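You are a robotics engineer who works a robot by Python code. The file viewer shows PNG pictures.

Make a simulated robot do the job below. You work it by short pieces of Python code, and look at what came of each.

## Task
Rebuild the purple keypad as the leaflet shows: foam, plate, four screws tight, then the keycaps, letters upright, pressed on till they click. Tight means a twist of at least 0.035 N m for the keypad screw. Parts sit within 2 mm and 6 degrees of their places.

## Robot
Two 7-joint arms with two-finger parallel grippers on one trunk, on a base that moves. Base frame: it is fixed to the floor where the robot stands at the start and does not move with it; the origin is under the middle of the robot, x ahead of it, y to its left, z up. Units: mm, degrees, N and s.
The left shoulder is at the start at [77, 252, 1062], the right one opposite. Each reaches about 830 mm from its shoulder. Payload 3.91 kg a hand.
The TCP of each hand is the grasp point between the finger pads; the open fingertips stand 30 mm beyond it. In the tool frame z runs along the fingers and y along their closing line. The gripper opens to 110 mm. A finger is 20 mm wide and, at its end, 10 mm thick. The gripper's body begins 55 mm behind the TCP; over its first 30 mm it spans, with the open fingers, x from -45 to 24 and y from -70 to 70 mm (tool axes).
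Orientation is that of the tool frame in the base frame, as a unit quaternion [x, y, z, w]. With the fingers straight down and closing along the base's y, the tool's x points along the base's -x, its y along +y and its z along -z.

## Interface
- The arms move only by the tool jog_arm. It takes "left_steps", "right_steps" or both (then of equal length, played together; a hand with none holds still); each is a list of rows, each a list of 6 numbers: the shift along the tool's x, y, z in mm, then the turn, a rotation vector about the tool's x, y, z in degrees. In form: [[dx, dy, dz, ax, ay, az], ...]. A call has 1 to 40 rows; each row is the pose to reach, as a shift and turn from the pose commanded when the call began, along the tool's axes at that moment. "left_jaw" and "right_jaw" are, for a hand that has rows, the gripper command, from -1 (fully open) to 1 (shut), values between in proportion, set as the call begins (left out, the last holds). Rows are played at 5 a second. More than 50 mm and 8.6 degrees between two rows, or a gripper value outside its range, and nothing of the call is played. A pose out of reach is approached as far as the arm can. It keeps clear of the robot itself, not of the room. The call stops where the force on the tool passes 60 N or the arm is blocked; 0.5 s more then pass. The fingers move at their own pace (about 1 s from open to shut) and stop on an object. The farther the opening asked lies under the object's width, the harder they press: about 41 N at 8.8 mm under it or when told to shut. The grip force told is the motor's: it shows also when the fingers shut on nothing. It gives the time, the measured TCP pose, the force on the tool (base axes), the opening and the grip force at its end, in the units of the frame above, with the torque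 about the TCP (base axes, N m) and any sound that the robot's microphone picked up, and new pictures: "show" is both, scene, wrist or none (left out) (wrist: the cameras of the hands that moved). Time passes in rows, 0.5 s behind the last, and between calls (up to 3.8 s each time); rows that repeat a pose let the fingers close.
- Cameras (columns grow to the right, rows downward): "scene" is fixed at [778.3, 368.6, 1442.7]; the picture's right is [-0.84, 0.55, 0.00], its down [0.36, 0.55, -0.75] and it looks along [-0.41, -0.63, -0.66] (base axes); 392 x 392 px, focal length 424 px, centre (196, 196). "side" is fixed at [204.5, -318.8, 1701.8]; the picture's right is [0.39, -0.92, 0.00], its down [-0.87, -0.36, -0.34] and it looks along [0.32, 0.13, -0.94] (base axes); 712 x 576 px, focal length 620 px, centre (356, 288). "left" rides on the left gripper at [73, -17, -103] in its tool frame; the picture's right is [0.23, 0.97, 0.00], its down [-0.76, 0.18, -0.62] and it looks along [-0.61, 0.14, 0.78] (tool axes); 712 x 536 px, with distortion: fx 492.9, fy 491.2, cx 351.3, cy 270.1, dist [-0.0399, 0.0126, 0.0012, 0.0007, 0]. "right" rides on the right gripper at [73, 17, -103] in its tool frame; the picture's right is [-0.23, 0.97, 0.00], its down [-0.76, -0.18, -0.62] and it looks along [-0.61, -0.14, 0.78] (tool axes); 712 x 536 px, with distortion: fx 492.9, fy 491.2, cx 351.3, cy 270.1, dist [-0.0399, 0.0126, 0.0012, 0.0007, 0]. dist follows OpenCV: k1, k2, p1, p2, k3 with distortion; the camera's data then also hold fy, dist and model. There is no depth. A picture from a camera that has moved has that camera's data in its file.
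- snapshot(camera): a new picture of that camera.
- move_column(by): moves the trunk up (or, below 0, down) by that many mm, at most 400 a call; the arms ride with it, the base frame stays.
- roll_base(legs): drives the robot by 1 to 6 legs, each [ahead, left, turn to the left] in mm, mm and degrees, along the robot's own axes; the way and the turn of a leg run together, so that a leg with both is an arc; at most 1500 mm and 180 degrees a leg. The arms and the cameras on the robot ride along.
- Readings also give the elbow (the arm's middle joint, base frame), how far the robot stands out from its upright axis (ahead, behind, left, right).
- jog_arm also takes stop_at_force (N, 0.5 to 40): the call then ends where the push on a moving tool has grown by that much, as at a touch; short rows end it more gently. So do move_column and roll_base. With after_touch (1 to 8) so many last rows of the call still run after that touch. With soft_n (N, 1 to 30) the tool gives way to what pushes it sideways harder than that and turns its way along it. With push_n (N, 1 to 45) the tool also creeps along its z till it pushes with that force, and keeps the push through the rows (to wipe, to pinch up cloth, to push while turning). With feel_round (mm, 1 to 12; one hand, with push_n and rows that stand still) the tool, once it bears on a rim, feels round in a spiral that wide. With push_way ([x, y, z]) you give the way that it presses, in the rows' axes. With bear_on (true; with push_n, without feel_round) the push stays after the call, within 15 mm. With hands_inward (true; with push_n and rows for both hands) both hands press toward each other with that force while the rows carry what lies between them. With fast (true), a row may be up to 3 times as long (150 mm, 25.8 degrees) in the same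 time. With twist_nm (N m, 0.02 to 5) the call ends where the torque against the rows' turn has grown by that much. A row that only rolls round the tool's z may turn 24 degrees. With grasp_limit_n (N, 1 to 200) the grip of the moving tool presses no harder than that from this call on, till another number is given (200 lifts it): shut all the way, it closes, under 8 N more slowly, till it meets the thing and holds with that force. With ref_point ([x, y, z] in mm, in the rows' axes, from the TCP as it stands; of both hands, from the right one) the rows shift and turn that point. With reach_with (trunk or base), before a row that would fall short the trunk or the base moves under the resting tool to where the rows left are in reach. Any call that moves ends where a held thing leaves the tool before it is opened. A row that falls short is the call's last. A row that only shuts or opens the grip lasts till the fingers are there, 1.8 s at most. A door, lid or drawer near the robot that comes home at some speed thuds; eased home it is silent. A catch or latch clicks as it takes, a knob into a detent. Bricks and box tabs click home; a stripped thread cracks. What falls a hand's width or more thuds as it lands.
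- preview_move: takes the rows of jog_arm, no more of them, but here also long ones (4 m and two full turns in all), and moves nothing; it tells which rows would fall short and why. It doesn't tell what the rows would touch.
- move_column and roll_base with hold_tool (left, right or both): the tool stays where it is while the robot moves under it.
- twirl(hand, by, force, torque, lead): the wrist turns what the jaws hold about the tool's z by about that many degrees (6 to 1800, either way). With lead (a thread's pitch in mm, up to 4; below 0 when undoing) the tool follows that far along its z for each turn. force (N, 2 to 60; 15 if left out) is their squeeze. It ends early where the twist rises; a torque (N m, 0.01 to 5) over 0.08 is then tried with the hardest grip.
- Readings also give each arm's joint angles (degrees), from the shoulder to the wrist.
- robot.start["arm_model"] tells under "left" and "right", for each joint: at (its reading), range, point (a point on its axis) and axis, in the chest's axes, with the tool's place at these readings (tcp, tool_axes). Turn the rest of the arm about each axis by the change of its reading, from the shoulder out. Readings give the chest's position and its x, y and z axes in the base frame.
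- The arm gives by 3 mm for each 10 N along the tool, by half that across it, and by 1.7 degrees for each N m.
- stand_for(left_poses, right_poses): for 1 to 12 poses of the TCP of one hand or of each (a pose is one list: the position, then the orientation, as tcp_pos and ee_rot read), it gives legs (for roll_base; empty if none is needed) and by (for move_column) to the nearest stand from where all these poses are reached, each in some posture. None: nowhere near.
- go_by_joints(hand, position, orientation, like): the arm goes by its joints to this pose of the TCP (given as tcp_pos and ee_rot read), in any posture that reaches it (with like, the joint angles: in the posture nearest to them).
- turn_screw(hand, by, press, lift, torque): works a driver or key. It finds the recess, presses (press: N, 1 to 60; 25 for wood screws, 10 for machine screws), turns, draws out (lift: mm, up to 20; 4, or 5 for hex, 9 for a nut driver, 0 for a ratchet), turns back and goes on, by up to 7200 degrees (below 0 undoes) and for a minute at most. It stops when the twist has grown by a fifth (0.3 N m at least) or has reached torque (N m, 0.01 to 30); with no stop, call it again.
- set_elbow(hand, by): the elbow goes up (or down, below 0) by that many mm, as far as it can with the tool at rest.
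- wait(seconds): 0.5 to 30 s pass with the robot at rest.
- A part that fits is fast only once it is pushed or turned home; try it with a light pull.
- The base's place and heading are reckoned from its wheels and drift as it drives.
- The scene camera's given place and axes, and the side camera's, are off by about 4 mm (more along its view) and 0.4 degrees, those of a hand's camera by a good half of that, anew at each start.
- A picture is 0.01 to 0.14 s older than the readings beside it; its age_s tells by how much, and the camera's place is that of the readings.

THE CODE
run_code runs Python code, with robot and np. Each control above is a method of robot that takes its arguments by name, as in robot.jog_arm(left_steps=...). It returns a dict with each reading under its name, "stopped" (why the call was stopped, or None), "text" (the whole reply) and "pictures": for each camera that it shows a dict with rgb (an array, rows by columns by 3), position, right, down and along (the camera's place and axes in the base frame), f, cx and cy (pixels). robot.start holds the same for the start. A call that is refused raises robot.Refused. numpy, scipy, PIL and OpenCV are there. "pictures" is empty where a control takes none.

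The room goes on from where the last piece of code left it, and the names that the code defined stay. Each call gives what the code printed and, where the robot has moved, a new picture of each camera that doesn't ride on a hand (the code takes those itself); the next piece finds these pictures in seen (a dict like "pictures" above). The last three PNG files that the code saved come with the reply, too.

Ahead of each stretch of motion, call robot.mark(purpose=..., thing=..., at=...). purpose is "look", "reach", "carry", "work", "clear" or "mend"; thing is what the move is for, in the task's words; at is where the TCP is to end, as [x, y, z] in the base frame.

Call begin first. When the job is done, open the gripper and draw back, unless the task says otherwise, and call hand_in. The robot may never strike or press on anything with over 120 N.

Request:
begin()

```text
The code runs in /workdir/runs/start0.
time_s: 0.0
left_tcp_pos: [429.5, -49.8, 1127.2]
left_ee_rot: [-0.001, 1.0, 0.0, -0.001]
left_force: [0.4, -1.0, -0.2]
left_torque: [-0.02, 0.02, 0.04]
left_opening: 110.1
left_grasp_force: 0.2
left_joint angles: [140.9, -0.2, -66.6, 79.8, -74.1, 115.2, -92.4]
left_elbow: [388.5, 221.6, 1178.2]
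right_tcp_pos: [289.5, -392.8, 1094.6]
right_ee_rot: [0.001, 1.0, 0.0, 0.001]
right_force: [0.3, 0.7, 0.2]
right_torque: [0.0, 0.01, -0.02]
right_opening: 109.8
right_grasp_force: 0.1
right_joint angles: [42.3, 100.2, 32.0, 127.2, 126.5, -114.9, 47.7]
right_elbow: [89.4, -577.6, 1141.5]
trunk travel left (down, up): [-324.0, 190.0]
robot x, y, heading: [-2.1, 4.5, -0.2]
stands out: [482.0, 312.0, 316.0, 651.0]
chest position: [59.5, -1.3, 1071.4]
chest axes: [[0.8454, 0.0, -0.5341], [0.0, 1.0, 0.0], [0.5341, 0.0, 0.8454]]
at 0 s; pictures: scene, side
```

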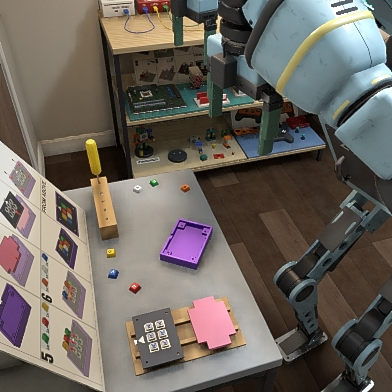

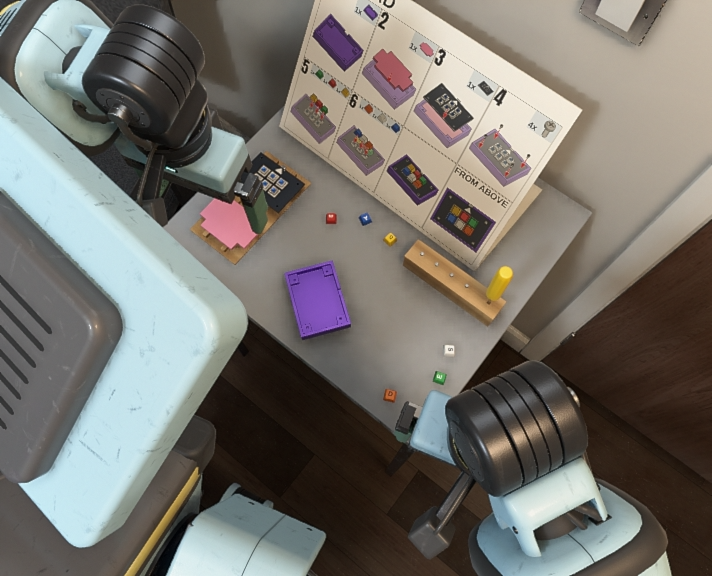

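```python
import numpy as np, cv2, pickle, os
from PIL import Image
print(robot.start.keys())
print(robot.start['arm_model'])
P={}
for c in ['scene','side','left','right']:
    r=robot.snapshot(camera=c)
    print(r.keys()); print(r['text'])
    p=r['pictures'][c]; P[c]=p
    print({k:v for k,v in p.items() if k!='rgb'})
Image.fromarray(P['left']['rgb']).save('l.png')
Image.fromarray(P['right']['rgb']).save('r.png')
im=Image.fromarray(P['side']['rgb']).crop((270,0,600,280)).resize((1320,1120),Image.LANCZOS); im.save('s.png')
```

```text
dict_keys(['stopped', 'text', 'time_s', 'left_tcp_pos', 'left_ee_rot', 'left_force', 'left_torque', 'left_opening', 'left_grasp_force', 'left_joint angles', 'left_elbow', 'right_tcp_pos', 'right_ee_rot', 'right_force', 'right_torque', 'right_opening', 'right_grasp_force', 'right_joint angles', 'right_elbow', 'trunk travel left (down, up)', 'robot x, y, heading', 'stands out', 'chest position', 'chest axes', 'pictures', 'arm_model'])
{'left': {'at': [140.87, -0.21, -66.62, 79.83, -74.12, 115.16, -92.42], 'range': [[-66.0, 170.0], [-23.0, 147.0], [-147.0, 147.0], [2.0, 144.0], [-164.0, 164.0], [-115.0, 115.0], [-172.0, 172.0]], 'point': [[20.0, 182.0, 0.0], [20.0, 252.0, 0.0], [83.0, 251.6, 77.4], [220.8, 223.3, 265.6], [222.0, 139.1, 324.6], [181.5, -49.7, 404.2], [210.9, -49.8, 357.7]], 'axis': [[0.0, -1.0, 0.0], [-0.7757, 0.0, 0.6312], [-0.6311, 0.0036, -0.7757], [0.7111, -0.3968, -0.5804], [0.1937, 0.9041, -0.3809], [0.8447, 0.0438, 0.5335], [-0.534, 0.0003, 0.8455]], 'slides': [False, False, False, False, False, False, False], 'tcp': [283.0, -49.8, 243.5], 'tool_axes': [[-0.8455, -0.0015, -0.534], [-0.0011, 1.0, -0.0011], [0.534, -0.0003, -0.8455]]}, 'right': {'at': [42.32, 100.24, 31.98, 127.24, 126.45, -114.85, 47.69], 'range': [[-66.0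, 170.0], [-23.0, 147.0], [-147.0, 147.0], [2.0, 144.0], [-164.0, 164.0], [-115.0, 115.0], [-172.0, 172.0]], 'point': [[20.0, -182.0, 0.0], [20.0, -252.0, 0.0], [8.1, -350.3, 13.1], [-11.5, -576.7, 72.4], [19.4, -532.6, 160.0], [80.4, -392.5, 302.4], [109.8, -392.5, 255.9]], 'axis': [[0.0, -1.0, 0.0], [-0.7394, 0.0, -0.6733], [-0.1197, -0.9841, 0.1314], [-0.9536, 0.1508, 0.2606], [0.2924, 0.6705, 0.6819], [0.6244, -0.6739, 0.3949], [0.5343, -0.0002, -0.8453]], 'slides': [False, False, False, False, False, False, False], 'tcp': [182.0, -392.5, 141.8], 'tool_axes': [[-0.8453, 0.0011, -0.5343], [0.001, 1.0, 0.0004], [0.5343, -0.0002, -0.8453]]}}
dict_keys(['stopped', 'text', 'taken', 'pictures'])
taken
{'position': array([ 778.3,  368.6, 1442.7]), 'right': array([-0.8382,  0.5453,  0.    ]), 'down': array([ 0.3602,  0.5536, -0.7508]), 'along': array([-0.4094, -0.6294, -0.6605]), 'f': 424.2, 'cx': 196.0, 'cy': 196.0, 'age_s': 0.103}
dict_keys(['stopped', 'text', 'taken', 'pictures'])
taken
{'position': array([ 204.5, -318.8, 1701.8]), 'right': array([ 0.3859, -0.9225,  0.    ]), 'down': array([-0.8661, -0.3623, -0.3445]), 'along': array([ 0.3178,  0.133 , -0.9388]), 'f': 619.9, 'cx': 356.0, 'cy': 288.0, 'age_s': 0.1}
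dict_keys(['stopped', 'text', 'taken', 'pictures'])
taken
{'position': array([ 356.3,  -66.4, 1229.3]), 'right': array([-2.279e-01,  9.737e-01,  7.000e-04]), 'down': array([0.7623, 0.1779, 0.6223]), 'along': array([ 0.6057,  0.1423, -0.7829]), 'f': 492.9, 'cx': 351.3, 'cy': 270.1, 'fy': 491.2, 'dist': array([-0.0399,  0.0126,  0.0012,  0.0007,  0.    ]), 'model': 'radial', 'age_s': 0.121}
dict_keys(['stopped', 'text', 'taken', 'pictures'])
taken
{'position': array([ 215.4, -376. , 1198.7]), 'right': array([2.283e-01, 9.736e-01, 3.000e-04]), 'down': array([ 0.761 , -0.1787,  0.6237]), 'along': array([ 0.6072, -0.1422, -0.7818]), 'f': 492.9, 'cx': 351.3, 'cy': 270.1, 'fy': 491.2, 'dist': array([-0.0399,  0.0126,  0.0012,  0.0007,  0.    ]), 'model': 'radial', 'age_s': 0.093}
at 0 s; pictures: l.png, r.png, s.png
```

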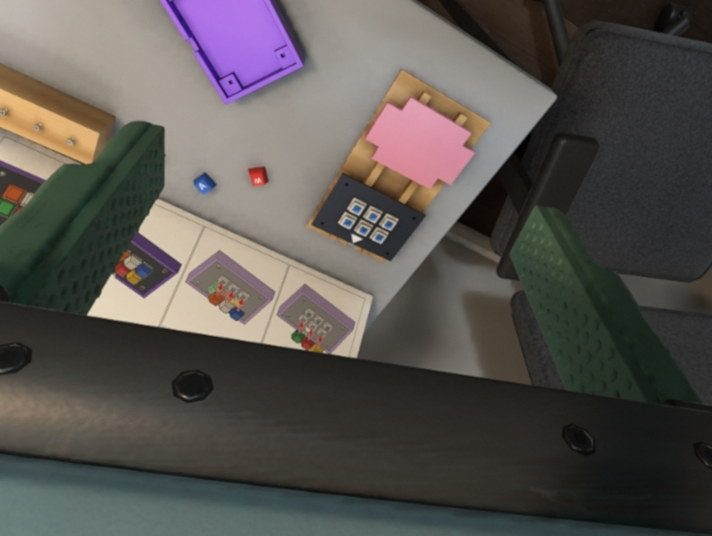

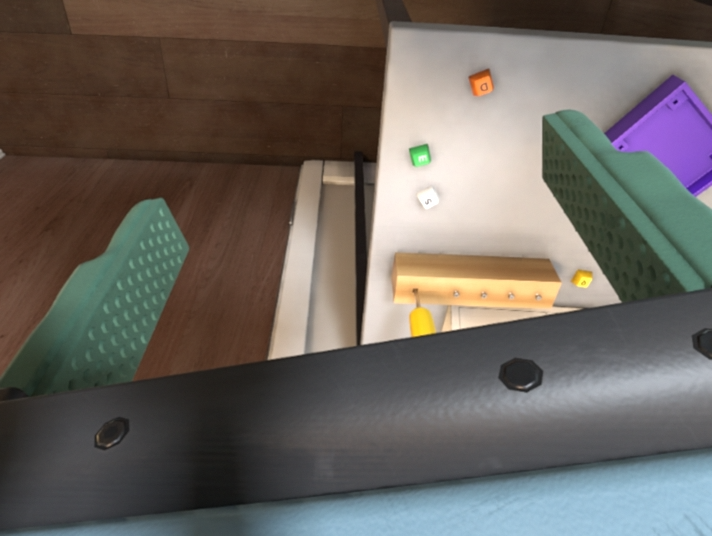

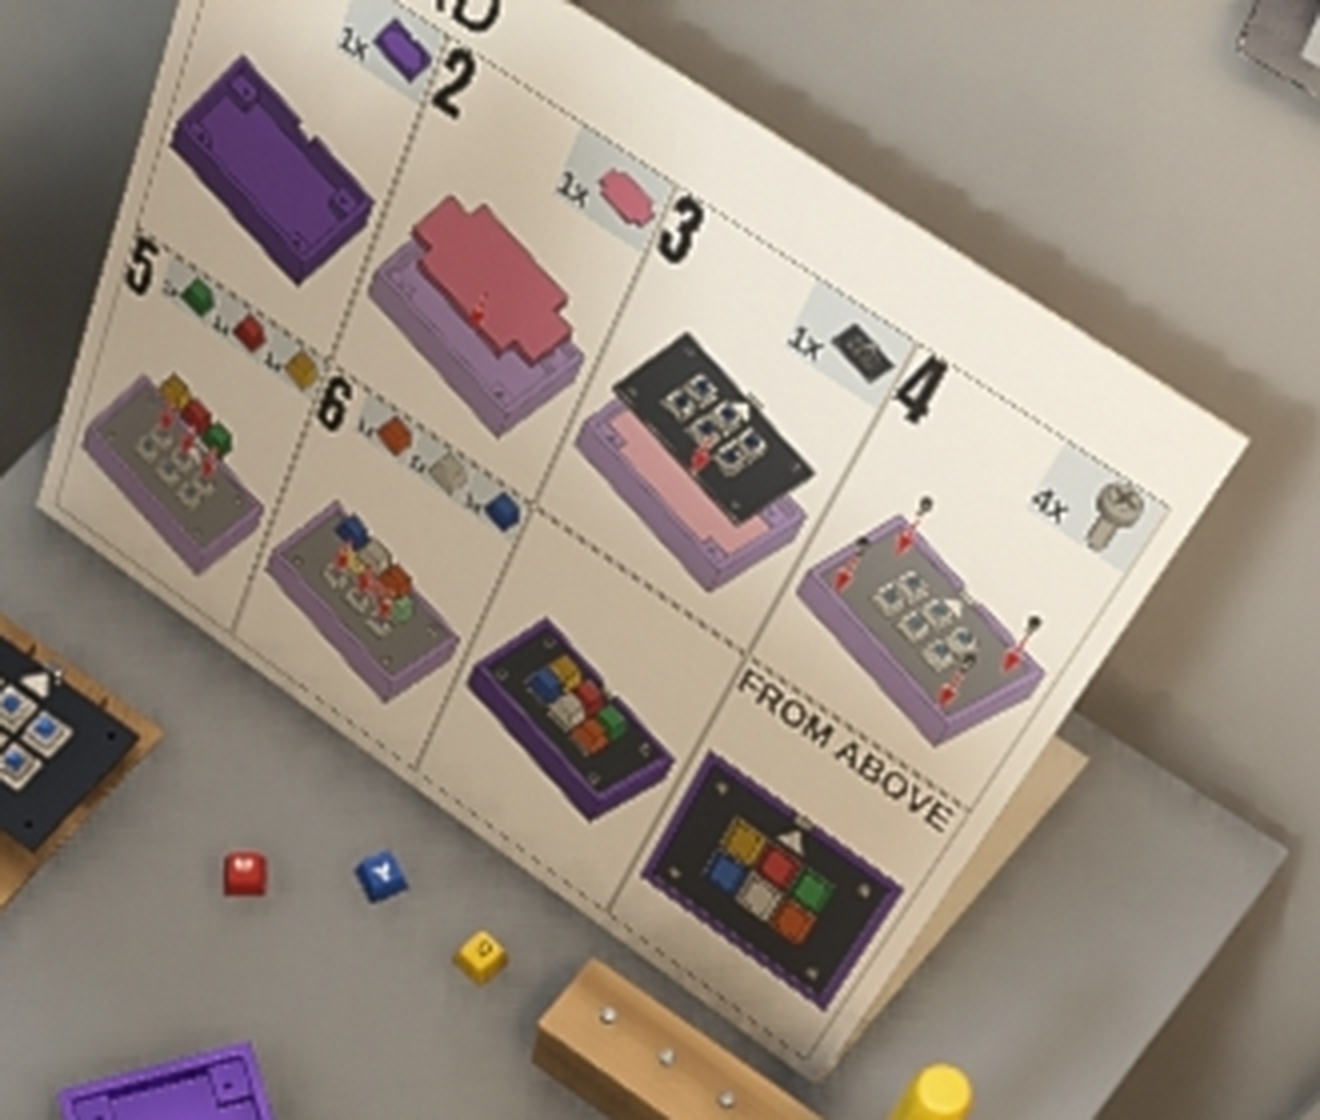

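```python
from scipy.spatial.transform import Rotation as Rot
def snap(c,n=1):
    ims=[]
    for i in range(n):
        p=robot.snapshot(camera=c)['pictures'][c]; ims.append(p['rgb'].astype(np.float32))
    p=dict(p); p['rgb']=np.clip(np.mean(ims,0)+0.5,0,255).astype(np.uint8); return p
def Kd(p):
    K=np.array([[p['f'],0,p['cx']],[0,p.get('fy',p['f']),p['cy']],[0,0,1.]])
    return K,np.array(p.get('dist',np.zeros(5)),float)
def Rc(p):
    M=np.array([p['right'],p['down'],p['along']],float)
    u,s,vt=np.linalg.svd(M); return u@vt
def ray(p,uv):
    K,d=Kd(p); n=cv2.undistortPoints(np.array(uv,float).reshape(-1,1,2),K,d).reshape(-1,2)
    v=np.c_[n,np.ones(len(n))]@Rc(p); v/=np.linalg.norm(v,axis=1)[:,None]
    return v if np.ndim(uv)>1 else v[0]
def proj(p,X):
    K,d=Kd(p); X=np.array(X,float); c=(X.reshape(-1,3)-p['position'])@Rc(p).T
    x=c[:,0]/c[:,2]; y=c[:,1]/c[:,2]; r2=x*x+y*y
    k=1+d[0]*r2+d[1]*r2*r2+d[4]*r2**3
    xd=x*k+2*d[2]*x*y+d[3]*(r2+2*x*x); yd=y*k+d[2]*(r2+2*y*y)+2*d[3]*x*y
    uv=np.c_[K[0,0]*xd+K[0,2],K[1,1]*yd+K[1,2]]
    return uv if X.ndim>1 else uv[0]
def onz(p,uv,z):
    v=ray(p,uv); o=np.array(p['position'])
    return o+v*((z-o[2])/v[...,2])[...,None]
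def tri(obs):
    A=np.zeros((3,3)); b=np.zeros(3)
    for p,uv in obs:
        v=ray(p,uv); M=np.eye(3)-np.outer(v,v); A+=M; b+=M@p['position']
    X=np.linalg.solve(A,b)
    return X,[np.round(proj(p,X)-uv,1) for p,uv in obs]
def ortho(p,c,z,half,res=0.2,ang=0):
    # up in picture = direction ang (deg from +x); 
    hx,hy=(half,half) if np.isscalar(half) else half
    w=int(2*hx/res); h=int(2*hy/res)
    a=np.radians(ang); up=np.array([np.cos(a),np.sin(a)]); rt=np.array([np.sin(a),-np.cos(a)])
    U,V=np.meshgrid((np.arange(w)-w/2)*res,(h/2-np.arange(h))*res)
    XY=np.array(c[:2])+U[...,None]*rt+V[...,None]*up
    uv=proj(p,np.c_[XY.reshape(-1,2),np.full(w*h,z)]).astype(np.float32).reshape(h,w,2)
    return cv2.remap(p['rgb'],uv[...,0],uv[...,1],cv2.INTER_CUBIC)
def crop(p,box,s,name=None,grid=10):
    x0,y0,x1,y1=box
    im=p['rgb'] if isinstance(p,dict) else p
    M=np.array([[s,0,-x0*s],[0,s,-y0*s]],float)
    o=cv2.warpAffine(im,M,(int((x1-x0)*s),int((y1-y0)*s)),flags=cv2.INTER_CUBIC)
    if grid:
        for x in range((x0//grid+1)*grid,x1,grid):
            X=int((x-x0)*s); cv2.line(o,(X,0),(X,8),(255,255,0),1); cv2.putText(o,str(x),(X-12,20),0,0.38,(255,255,0),1)
        for y in range((y0//grid+1)*grid,y1,grid):
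            Y=int((y-y0)*s); cv2.line(o,(0,Y),(8,Y),(255,255,0),1); cv2.putText(o,str(y),(10,Y+4),0,0.38,(255,255,0),1)
        for x in range((x0//grid+1)*grid,x1,grid):
            for y in range((y0//grid+1)*grid,y1,grid):
                cv2.circle(o,(int((x-x0)*s),int((y-y0)*s)),1,(0,255,255),-1)
    if name: Image.fromarray(o).save(name)
    return o
def save(a,n): Image.fromarray(a).save(n)
P0={c:snap(c,6) for c in ['scene','side','left','right']}
crop(P0['side'],(270,190,530,420),5,'a.png',20)
crop(P0['left'],(150,0,500,280),4,'b.png',20)
crop(P0['right'],(380,50,712,350),4,'c.png',20)
```

```text
at 0 s; pictures: a.png, b.png, c.png
```

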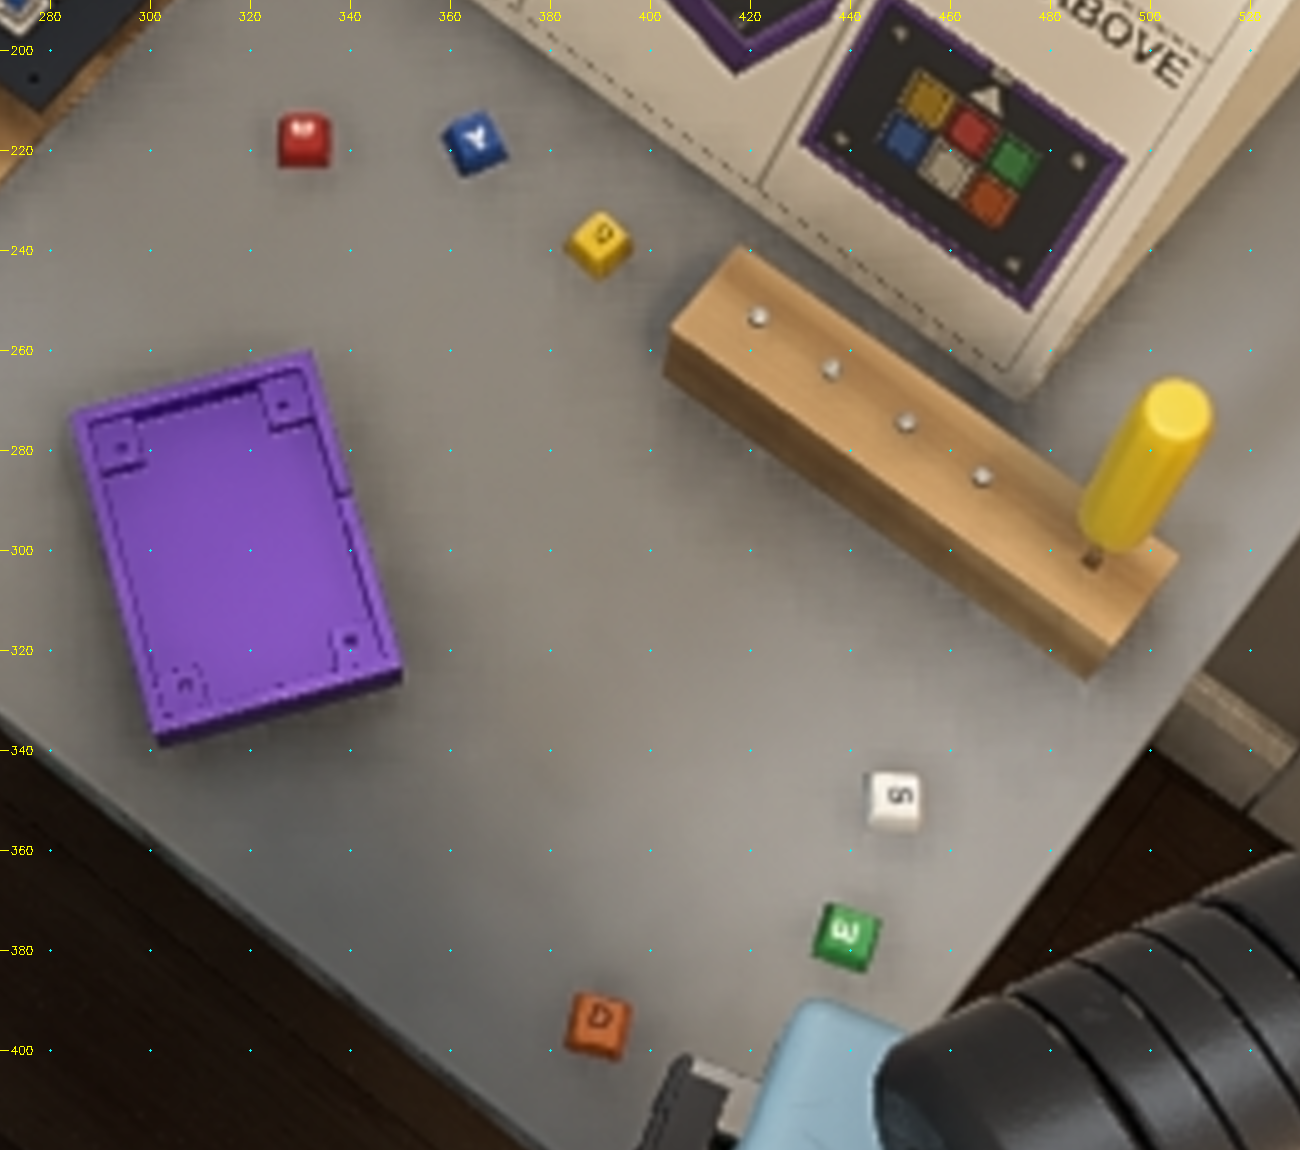

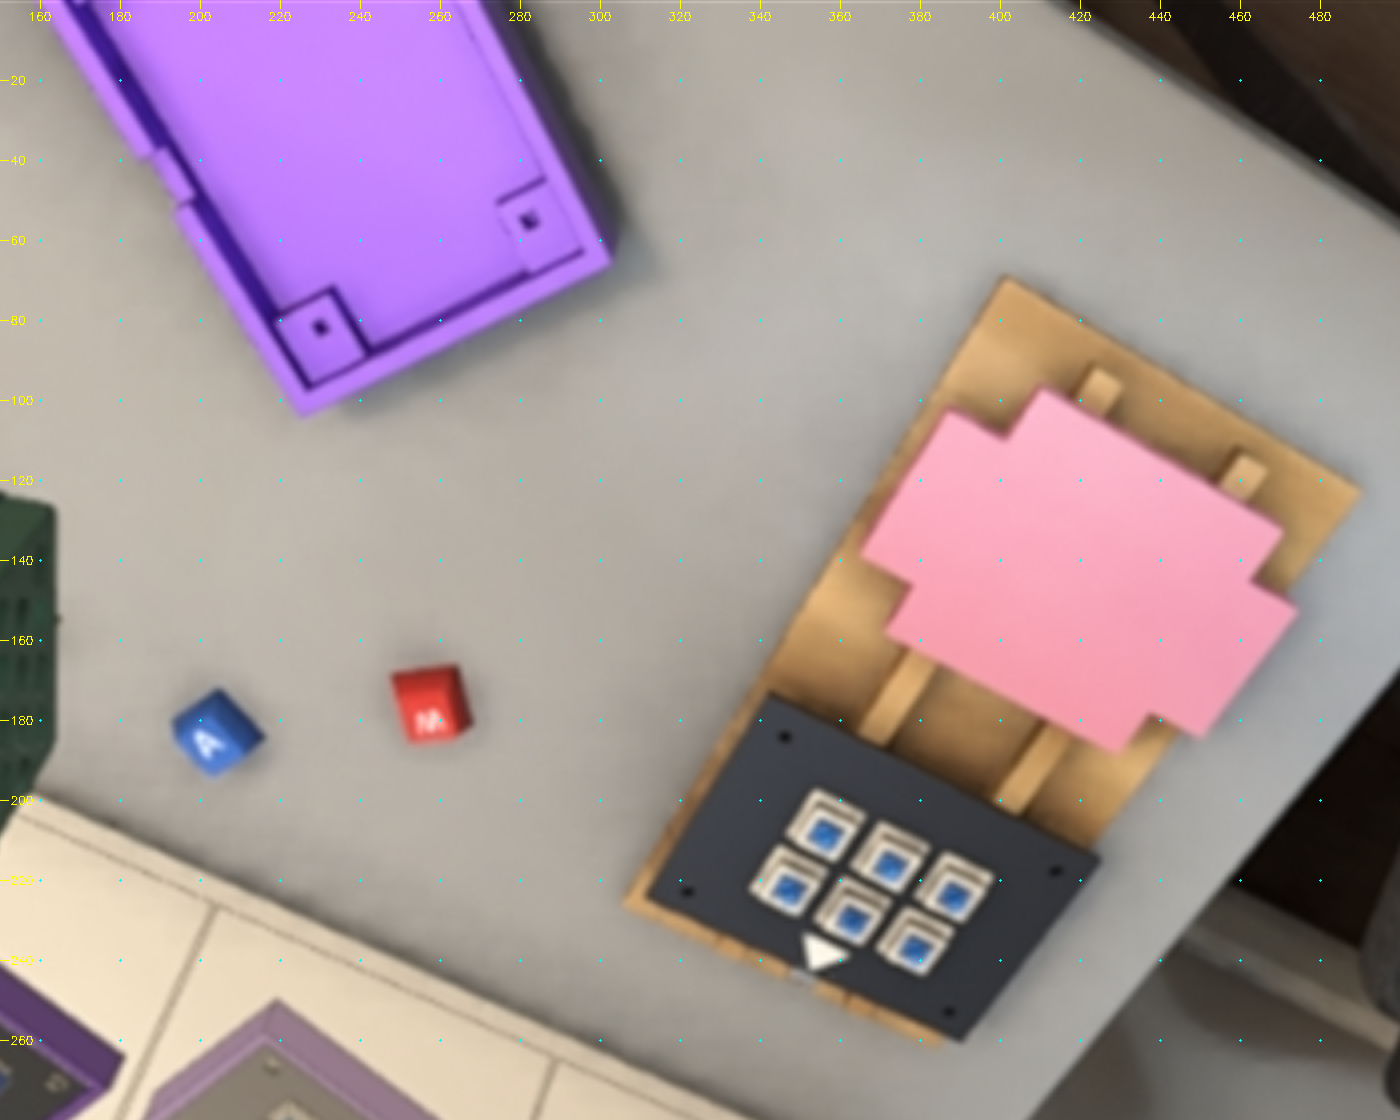

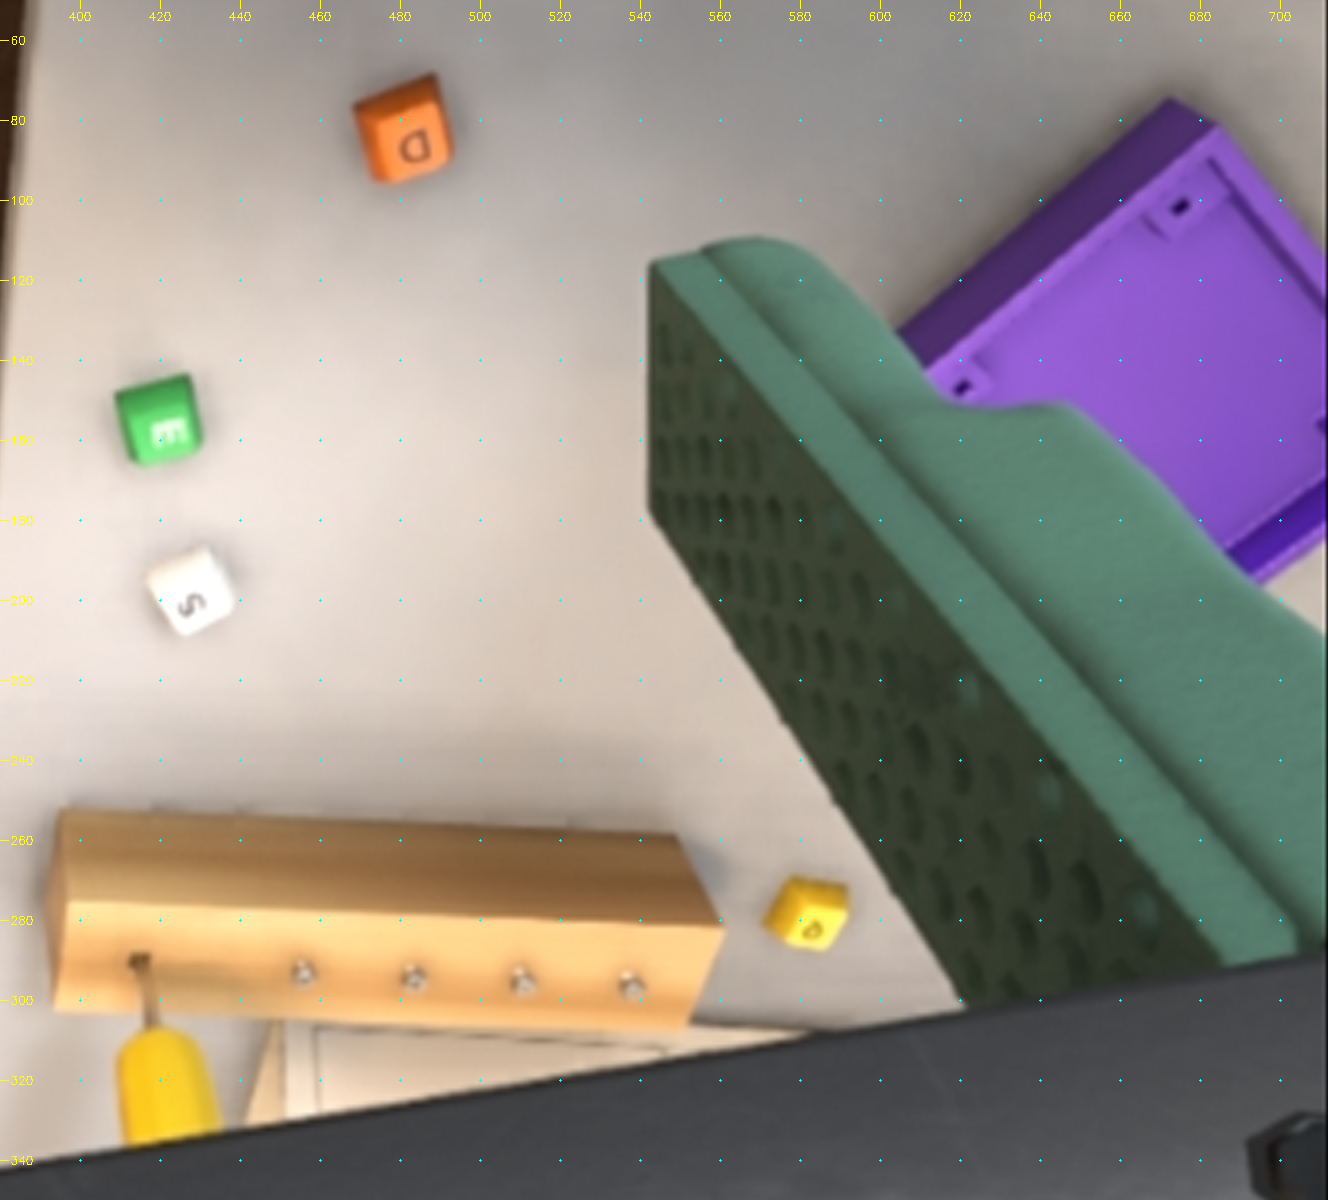

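```python
S,L,R_,C=P0['side'],P0['left'],P0['right'],P0['scene']
f={
'holeNL':[(S,(326.5,270.8)),(L,(230.2,81.8))],
'holeFL':[(S,(294.3,279.5)),(L,(282.3,55.2))],
'holeFR':[(S,(307,327)),(R_,(675,101.7))],
'holeNR':[(S,(340,317.8)),(R_,(620.7,146.7))],
'rimNL':[(S,(332,260)),(L,(225.5,104))],
'rimFL':[(S,(284,272.3)),(L,(303,65.5))],
'W':[(S,(330.5,216)),(L,(257.7,180.2))],
'A':[(S,(365.3,217.3)),(L,(202,185.7))],
'Q':[(S,(390.7,236.7)),(R_,(583,282.3))],
'S':[(S,(450,349)),(R_,(427.7,201))],
'E':[(S,(439,376.3)),(R_,(422.3,158))],
'D':[(S,(390,393.3)),(R_,(483.7,86.7))],
's1':[(S,(421.8,253.3)),(R_,(537.7,296.5))],
's2':[(S,(436.2,263.8)),(R_,(511,295.5))],
's3':[(S,(451.3,274.4)),(R_,(483.5,294.3))],
's4':[(S,(466.5,285.3)),(R_,(455.7,293.2))],
'dhole':[(S,(488.3,302)),(R_,(415,290.3))],
'plh':[(S,(276.7,205.5)),(L,(346.2,184.2))],
}
for k,o in f.items():
    X,e=tri(o); print(k,X.round(1),e)
crop(C,(60,120,290,392),5,'a.png',20)
crop(S,(180,130,330,280),8,'b.png',20)
save(ortho(S,(480,-200),800,(400,300),0.6),'c.png')
```

```text
holeNL [ 515.1 -137.3  798. ] [array([-0.8,  2.3]), array([-0.5,  4.6])]
holeFL [482.2 -96.8 799.6] [array([-1.,  2.]), array([-1.1,  4.2])]
holeFR [ 423.  -141.9  785.5] [array([-2.3,  1.5]), array([-3.2,  4.6])]
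holeNR [ 458.2 -181.9  780.9] [array([-2.2,  1.1]), array([-3. ,  3.6])]
rimNL [ 534.1 -138.9  801.5] [array([-0.6,  2.3]), array([-0.2,  4.3])]
rimFL [485.2 -78.4 804.8] [array([-1. ,  2.1]), array([-1.1,  4.4])]
W [ 611.4 -103.1  785.9] [array([-0.1,  2. ]), array([0.5, 3.2])]
A [ 629.5 -157.3  788.2] [array([-0.1,  2.3]), array([0.6, 3.7])]
Q [ 621.6 -204.   776. ] [array([-1.1,  0.2]), array([-1.4,  1. ])]
S [ 486.5 -359.4  758.7] [array([-0.5, -0. ]), array([-0.6,  0.3])]
E [ 440.5 -358.1  753. ] [array([-0.8, -0. ]), array([-1.1,  0.7])]
D [ 383.8 -296.5  757.3] [array([-2.1,  0.8]), array([-2.6,  3.3])]
s1 [ 599.3 -263.7  808.7] [array([-1. ,  0.1]), array([-1.3,  0.8])]
s2 [ 592.  -290.9  807.7] [array([-0.7, -0. ]), array([-1. ,  0.5])]
s3 [ 585.5 -318.8  805.5] [array([-0.6, -0. ]), array([-0.8,  0.4])]
s4 [ 578.3 -347.1  803.9] [array([-0.3, -0. ]), array([-0.3,  0.1])]
dhole [ 566.8 -387.9  800.9] [array([0.3, 0.1]), array([ 0.5, -0.2])]
plh [592.4 -15.5 791.7] [array([0.1, 1.9]), array([0.6, 3.1])]
at 0 s; pictures: a.png, b.png, c.png
```

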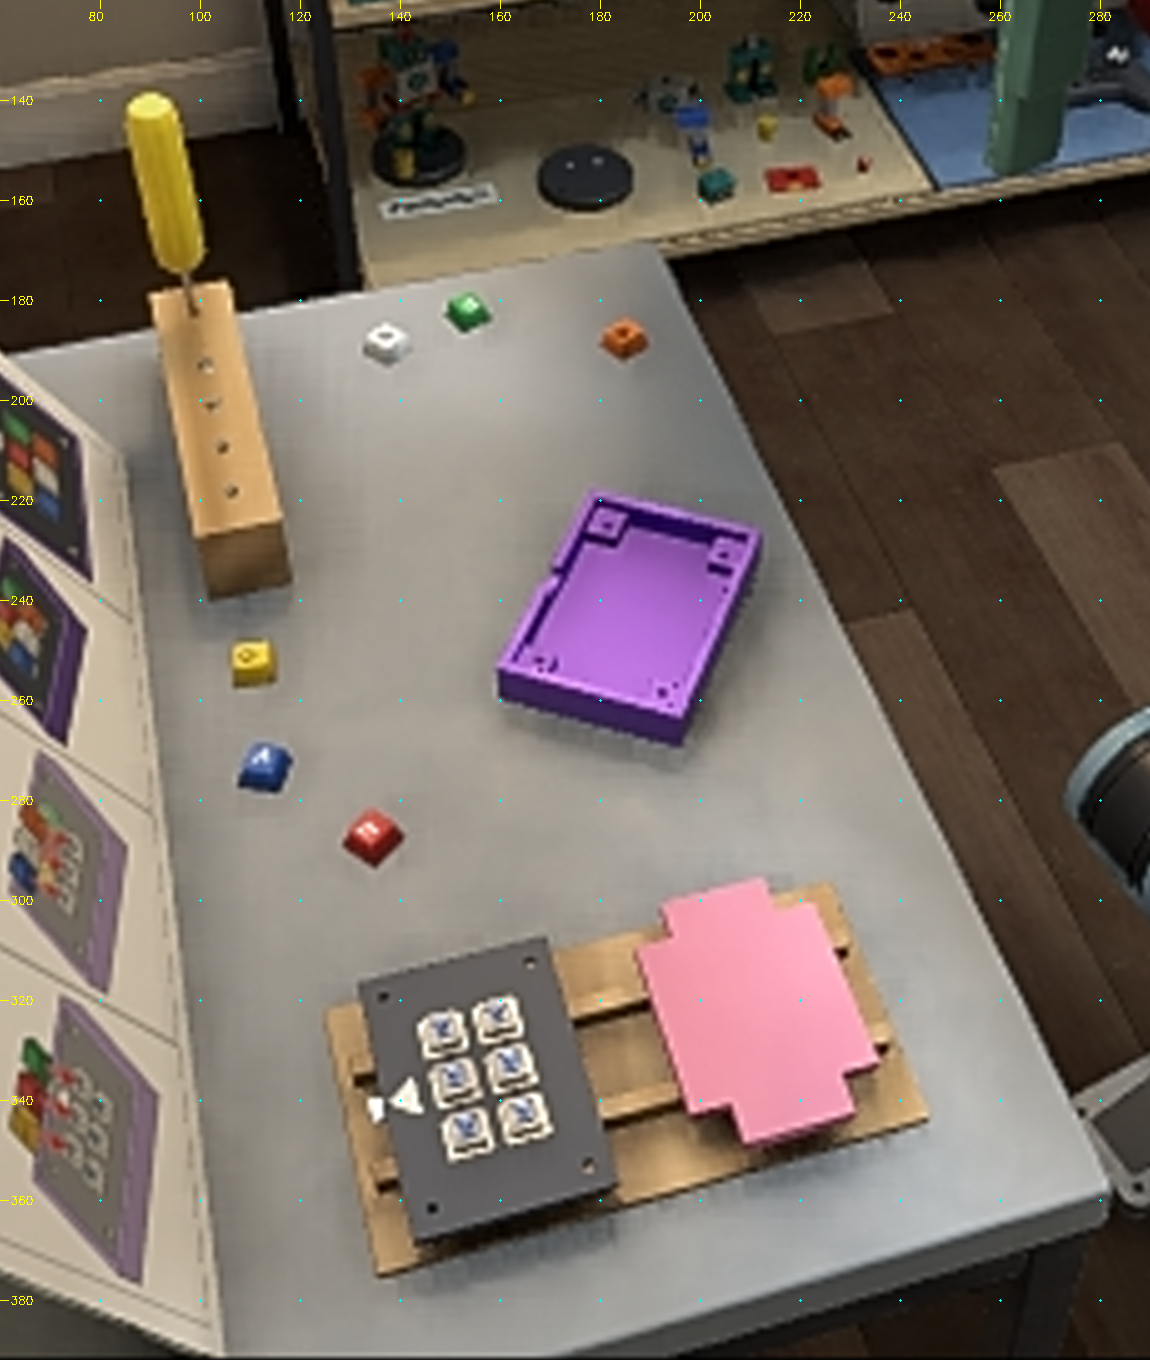

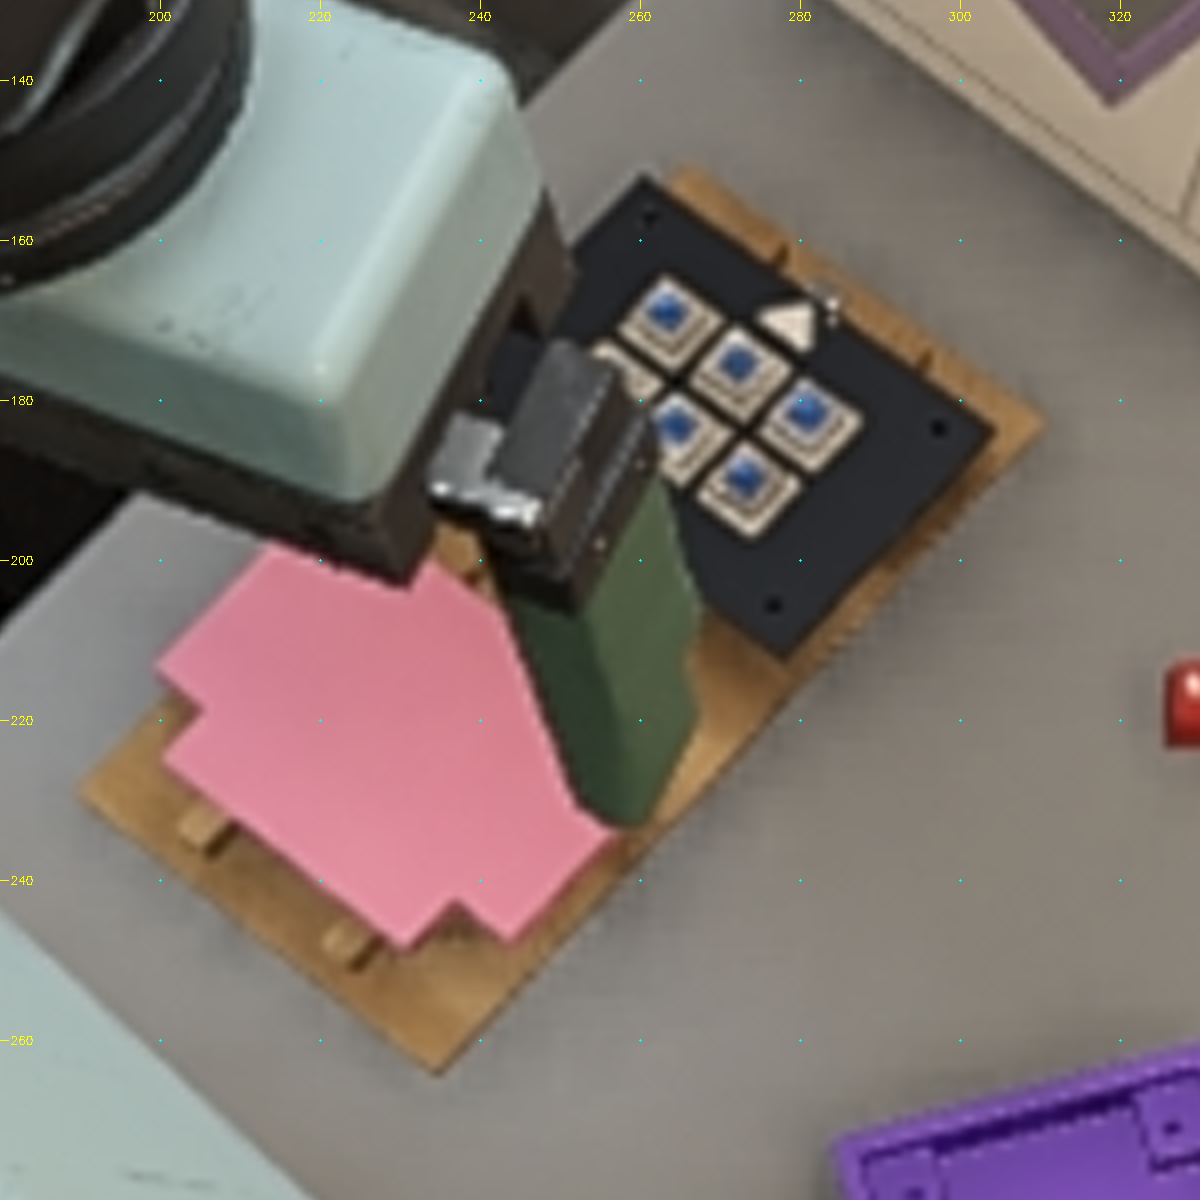

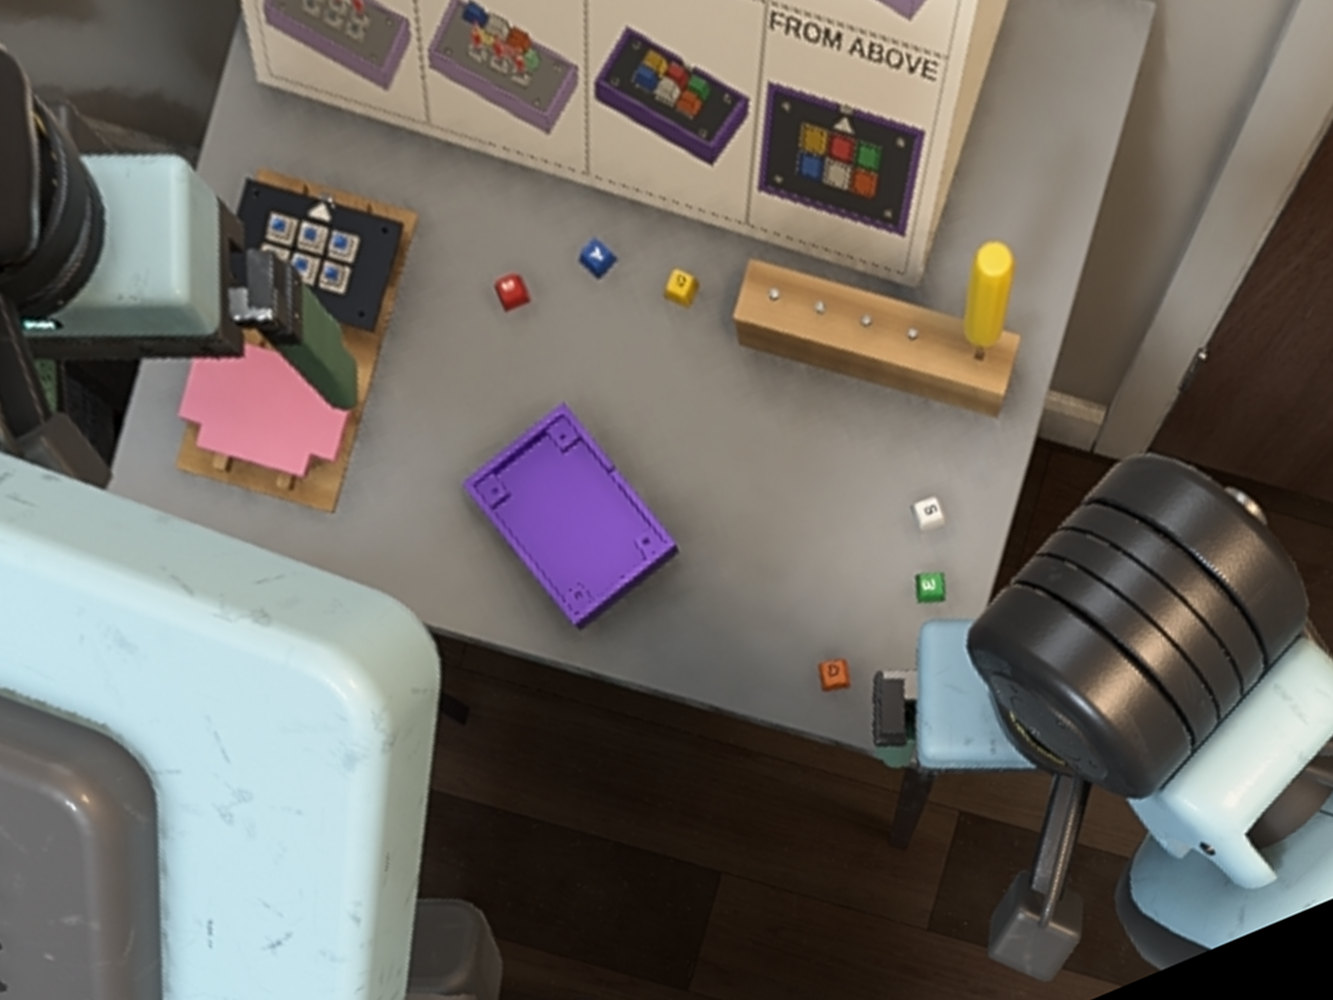

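```python
from scipy.optimize import least_squares
for k,p in P0.items(): p['cam']=k
_snap=snap
def snap(c,n=1):
    p=_snap(c,n); p['cam']=c; return p
OBS={k:list(v) for k,v in f.items()}
def add(k,p,uv): OBS.setdefault(k,[]).append((p,tuple(uv)))
for k,uv in dict(holeNL=(169,252.6),holeFL=(192.6,258.4),holeFR=(205,230.6),holeNR=(181.6,225),rimNL=(159.6,253.6),rimFL=(197.2,263.2),rimFR=(212.6,226.2),rimNR=(178.4,217.8),W=(133.8,285.8),A=(112.4,271.4),Q=(109.6,251),S=(137,187.4),E=(153.8,181),D=(184.6,186.8),s1=(106.4,218.2),s2=(104.4,209.2),s3=(102.6,200.8),s4=(101.2,192.8),dhole=(98.6,182),plh=(166,312.4),plNR=(136.6,319.2),plNL=(146.4,361.6),plFL=(177.6,353),f1=(222.4,300.6),f2=(212.8,295.4),f3=(192.4,300.6),f4=(187.4,309.6),f5=(198,342.4),f6=(209,348.6),f7=(231,342.2),f8=(236,332.4),dtop=(90,141.5)).items(): add(k,C,uv)
for k,uv in dict(plNR=(297.3,183.5),plNL=(261.2,157.2),f1=(230.6,248.9),f2=(243.9,247.8),f8=(200,225.4),f7=(199.4,213.1),rimNR=(350.6,323.2),rimFR=(301,336.4),dtop=(505.4,271.8)).items(): add(k,S,uv)
for k,uv in dict(plNR=(321.8,222.8),plNL=(387.2,253),plFL=(414,217.7),f1=(410.7,96.2),f2=(386.7,101.7),f3=(365,138.2),f4=(371.2,158),f5=(430,188.5),f6=(450,184.5),f7=(474.5,152.5),f8=(471,132.7)).items(): add(k,L,uv)
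add('rimFR',R_,(684.3,80.7))
CAL={c:np.zeros(6) for c in P0}
def cor(p,cal=None):
    c=(cal or CAL)[p['cam']]; M=Rc(p); q=dict(p)
    q['position']=np.array(p['position'])+c[:3]@M
    M2=Rot.from_rotvec(np.radians(c[3:])).as_matrix().T@M
    q['right'],q['down'],q['along']=M2
    return q
def BA(OBS,verbose=True):
    cams=list(CAL); keys=[k for k in OBS if len(OBS[k])>1]
    X0=np.array([tri([(cor(p),uv) for p,uv in OBS[k]])[0] for k in keys])
    pics={}
    for i,k in enumerate(keys):
        for p,uv in OBS[k]: pics.setdefault(id(p),(p,[],[])); pics[id(p)][1].append(i); pics[id(p)][2].append(uv)
    sg=np.concatenate([[4,4,6,.4,.4,.4] if c in('scene','side') else [2.5,2.5,3,.25,.25,.25] for c in cams])
    def res(x):
        cal={c:x[6*i:6*i+6] for i,c in enumerate(cams)}; X=x[24:].reshape(-1,3); r=[x[:24]/sg]
        for p,ii,uv in pics.values(): r.append(((proj(cor(p,cal),X[ii])-np.array(uv))/0.4).ravel())
        return np.concatenate(r)
    s=least_squares(res,np.r_[np.concatenate([CAL[c] for c in cams]),X0.ravel()],loss='soft_l1',f_scale=2)
    cov=np.linalg.inv(s.jac.T@s.jac); sd=np.sqrt(np.diag(cov))
    for i,c in enumerate(cams):
        CAL[c]=s.x[6*i:6*i+6].copy()
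        if verbose: print(c,CAL[c].round(2),sd[6*i:6*i+6].round(2))
    X=dict(zip(keys,s.x[24:].reshape(-1,3)))
    if verbose:
        for i,k in enumerate(keys): print(k,X[k].round(1),sd[24+3*i:27+3*i].round(1),[round(float(np.linalg.norm(proj(cor(p),X[k])-uv)),1) for p,uv in OBS[k]])
    return X
np.set_printoptions(suppress=True,linewidth=160)
X=BA(OBS)
```

```text
scene [ 0.74 -1.37 -0.82  0.17  0.14 -0.28] [2.98 3.35 4.37 0.23 0.19 0.24]
side [-1.92  2.04 -4.13 -0.31  0.02  0.27] [3.23 3.17 3.51 0.21 0.2  0.16]
left [ 0.04 -0.45 -0.47 -0.05 -0.02 -0.07] [1.98 2.   2.13 0.21 0.2  0.17]
right [ 0.32  1.12  3.17 -0.01 -0.02  0.06] [2.15 2.05 2.27 0.2  0.2  0.17]
holeNL [ 511.9 -137.9  795.1] [2.5 2.1 3.8] [0.3, 0.2, 1.0]
holeFL [479.5 -97.1 796. ] [2.4 2.1 3.7] [0.1, 0.0, 0.1]
holeFR [ 416.4 -147.3  796.4] [2.3 2.1 3.8] [0.1, 0.1, 0.2]
holeNR [ 448.8 -187.9  796.1] [2.4 2.1 3.8] [0.2, 0.2, 0.3]
rimNL [ 530.4 -139.6  800.8] [2.6 2.1 3.7] [0.2, 0.1, 0.1]
rimFL [482.1 -78.5 802. ] [2.4 2.1 3.7] [0.3, 0.1, 0.7]
W [ 605.8 -104.2  789.6] [2.9 2.2 3.7] [0.3, 0.3, 0.4]
A [ 625.2 -158.3  789.1] [2.9 2.2 3.8] [0.1, 0.1, 0.2]
Q [ 608.4 -209.5  790.1] [2.9 2.2 3.9] [0.2, 0.2, 0.1]
S [ 469.2 -360.4  789.6] [2.6 2.3 4.1] [0.2, 0.1, 0.1]
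E [ 423.4 -359.1  790. ] [2.5 2.3 4.2] [0.3, 0.1, 0.2]
D [ 371.7 -300.7  789.4] [2.3 2.2 4.1] [0.1, 0.0, 0.1]
s1 [ 585.3 -267.7  823.6] [2.8 2.2 3.7] [0.2, 0.1, 0.3]
s2 [ 577.3 -294.4  824. ] [2.8 2.2 3.7] [0.0, 0.0, 0.0]
s3 [ 569.6 -321.6  823.7] [2.8 2.3 3.7] [0.1, 0.1, 0.1]
s4 [ 561.6 -348.8  823.6] [2.8 2.3 3.8] [0.1, 0.0, 0.2]
dhole [ 549.9 -388.2  821.9] [2.8 2.4 3.9] [0.3, 0.1, 0.4]
plh [586.2 -17.6 797. ] [2.8 2.3 3.6] [0.1, 0.1, 0.1]
rimFR [ 397.8 -145.5  801. ] [2.3 2.1 3.7] [0.0, 0.3, 0.2]
rimNR [ 445.9 -206.8  801.1] [2.4 2.1 3.9] [0.0, 0.0]
plNR [635.8 -32.4 797.8] [2.9 2.3 3.6] [0.2, 0.2, 0.1]
plNL [658.3  44.7 797.4] [3.  2.6 3.6] [0.2, 0.1, 0.1]
plFL [608.3  59.3 796.9] [2.9 2.6 3.6] [0.1, 0.0]
f1 [487.8  17.6 798. ] [2.5 2.4 3.6] [0.5, 0.1, 0.2]
f2 [497.1  -1.4 798.7] [2.5 2.3 3.6] [0.1, 0.1, 0.0]
f3 [534.5 -11.7 799.1] [2.6 2.3 3.6] [0.0, 0.0]
f4 [552.3  -1.  799. ] [2.7 2.4 3.6] [0.3, 0.1]
f5 [570.6  63.3 799.8] [2.7 2.6 3.6] [0.4, 0.2]
f6 [561.9  81.4 799.1] [2.7 2.6 3.6] [0.1, 0.1]
f7 [524.5  92.  799.2] [2.6 2.6 3.6] [0.1, 0.2, 0.1]
f8 [506.6  81.6 798.6] [2.5 2.6 3.6] [0.0, 0.6, 0.3]
dtop [ 553.4 -386.5  936.5] [2.7 2.4 3.3] [0.0, 0.0]
at 0 s; pictures: none, as the robot has not moved
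```

```python
def ortho_g(p,c,z,half,res=0.15,ang=0,step=10):
    o=ortho(cor(p),c,z,half,res,ang).copy(); h,w=o.shape[:2]
    n=int(w*res/2/step); m=int(h*res/2/step)
    for i in range(-n,n+1):
        x=int(round(w/2+i*step/res)); cv2.putText(o,str(i*step),(x-10,12),0,0.35,(255,255,0),1)
        for j in range(-m,m+1):
            y=int(round(h/2-j*step/res)); cv2.circle(o,(x,y),1 if (i or j) else 3,(0,255,255),-1)
            if i==-n: cv2.putText(o,str(j*step),(2,y+4),0,0.35,(255,255,0),1)
    return o
def frame4(NL,NR,FR,FL):
    c=(NL+NR+FR+FL)/4; r=(NR-NL+FR-FL)/2; u=(NL-FL+NR-FR)/2
    v=np.array([-r[1],r[0]])*np.linalg.norm(r)+u[:2]*np.linalg.norm(u)
    return c,np.degrees(np.arctan2(v[1],v[0])),np.linalg.norm(r),np.linalg.norm(u)
case=frame4(X['holeNL'],X['holeNR'],X['holeFR'],X['holeFL']); print(case)
print(frame4(X['rimNL'],X['rimNR'],X['rimFR'],X['rimFL']))
pl=frame4(X['plNL'],X['plNR'],X['plh'],X['plFL']); print(pl)
fo=frame4(X['f6'],X['f3'],X['f2'],X['f7']); print(fo); print(frame4(X['f5'],X['f4'],X['f1'],X['f8']))
save(np.vstack([np.hstack([ortho_g(p,case[0],801,(70,52),0.2,case[1]) for p in pp]) for pp in ((S,L),(C,R_))]),'a.png')
save(np.vstack([np.hstack([ortho_g(p,o[0],o[0][2],(70,52),0.2,o[1]) for p in (L,C)]) for o in (pl,fo)]),'b.png')
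# leaflet rectified
src=np.float32([[321,-10],[582,110],[474,270],[279,126]])
src=np.float32([[380,10],[561,127],[471,264],[328,158]])
H=cv2.getPerspectiveTransform(src,np.float32([[450,100],[1650,100],[1650,1100],[450,1100]]))
save(cv2.warpPerspective(S['rgb'],H,(1700,1150),flags=cv2.INTER_CUBIC),'c.png')
```

```text
(array([ 464.15178943, -142.58961659,  795.88965506]), np.float64(-51.55915890386499), np.float64(80.62463080199883), np.float64(52.0217797190411))
(array([ 464.0649152 , -142.61345806,  801.24043938]), np.float64(-51.628531111499434), np.float64(107.83371661996517), np.float64(77.92047256233406))
(array([622.15329746,  13.49901131, 797.30061299]), np.float64(-16.222811686017703), np.float64(80.14339504630627), np.float64(51.898074405414924))
(array([529.49367963,  40.03438945, 799.01040675]), np.float64(-16.302029820578927), np.float64(97.21794072084693), np.float64(38.819829741966366))
(array([529.34388957,  40.3580411 , 798.84377454]), np.float64(-16.092071254765198), np.float64(66.7762761749664), np.float64(66.87648723134414))
at 0 s; pictures: a.png, b.png, c.png
```

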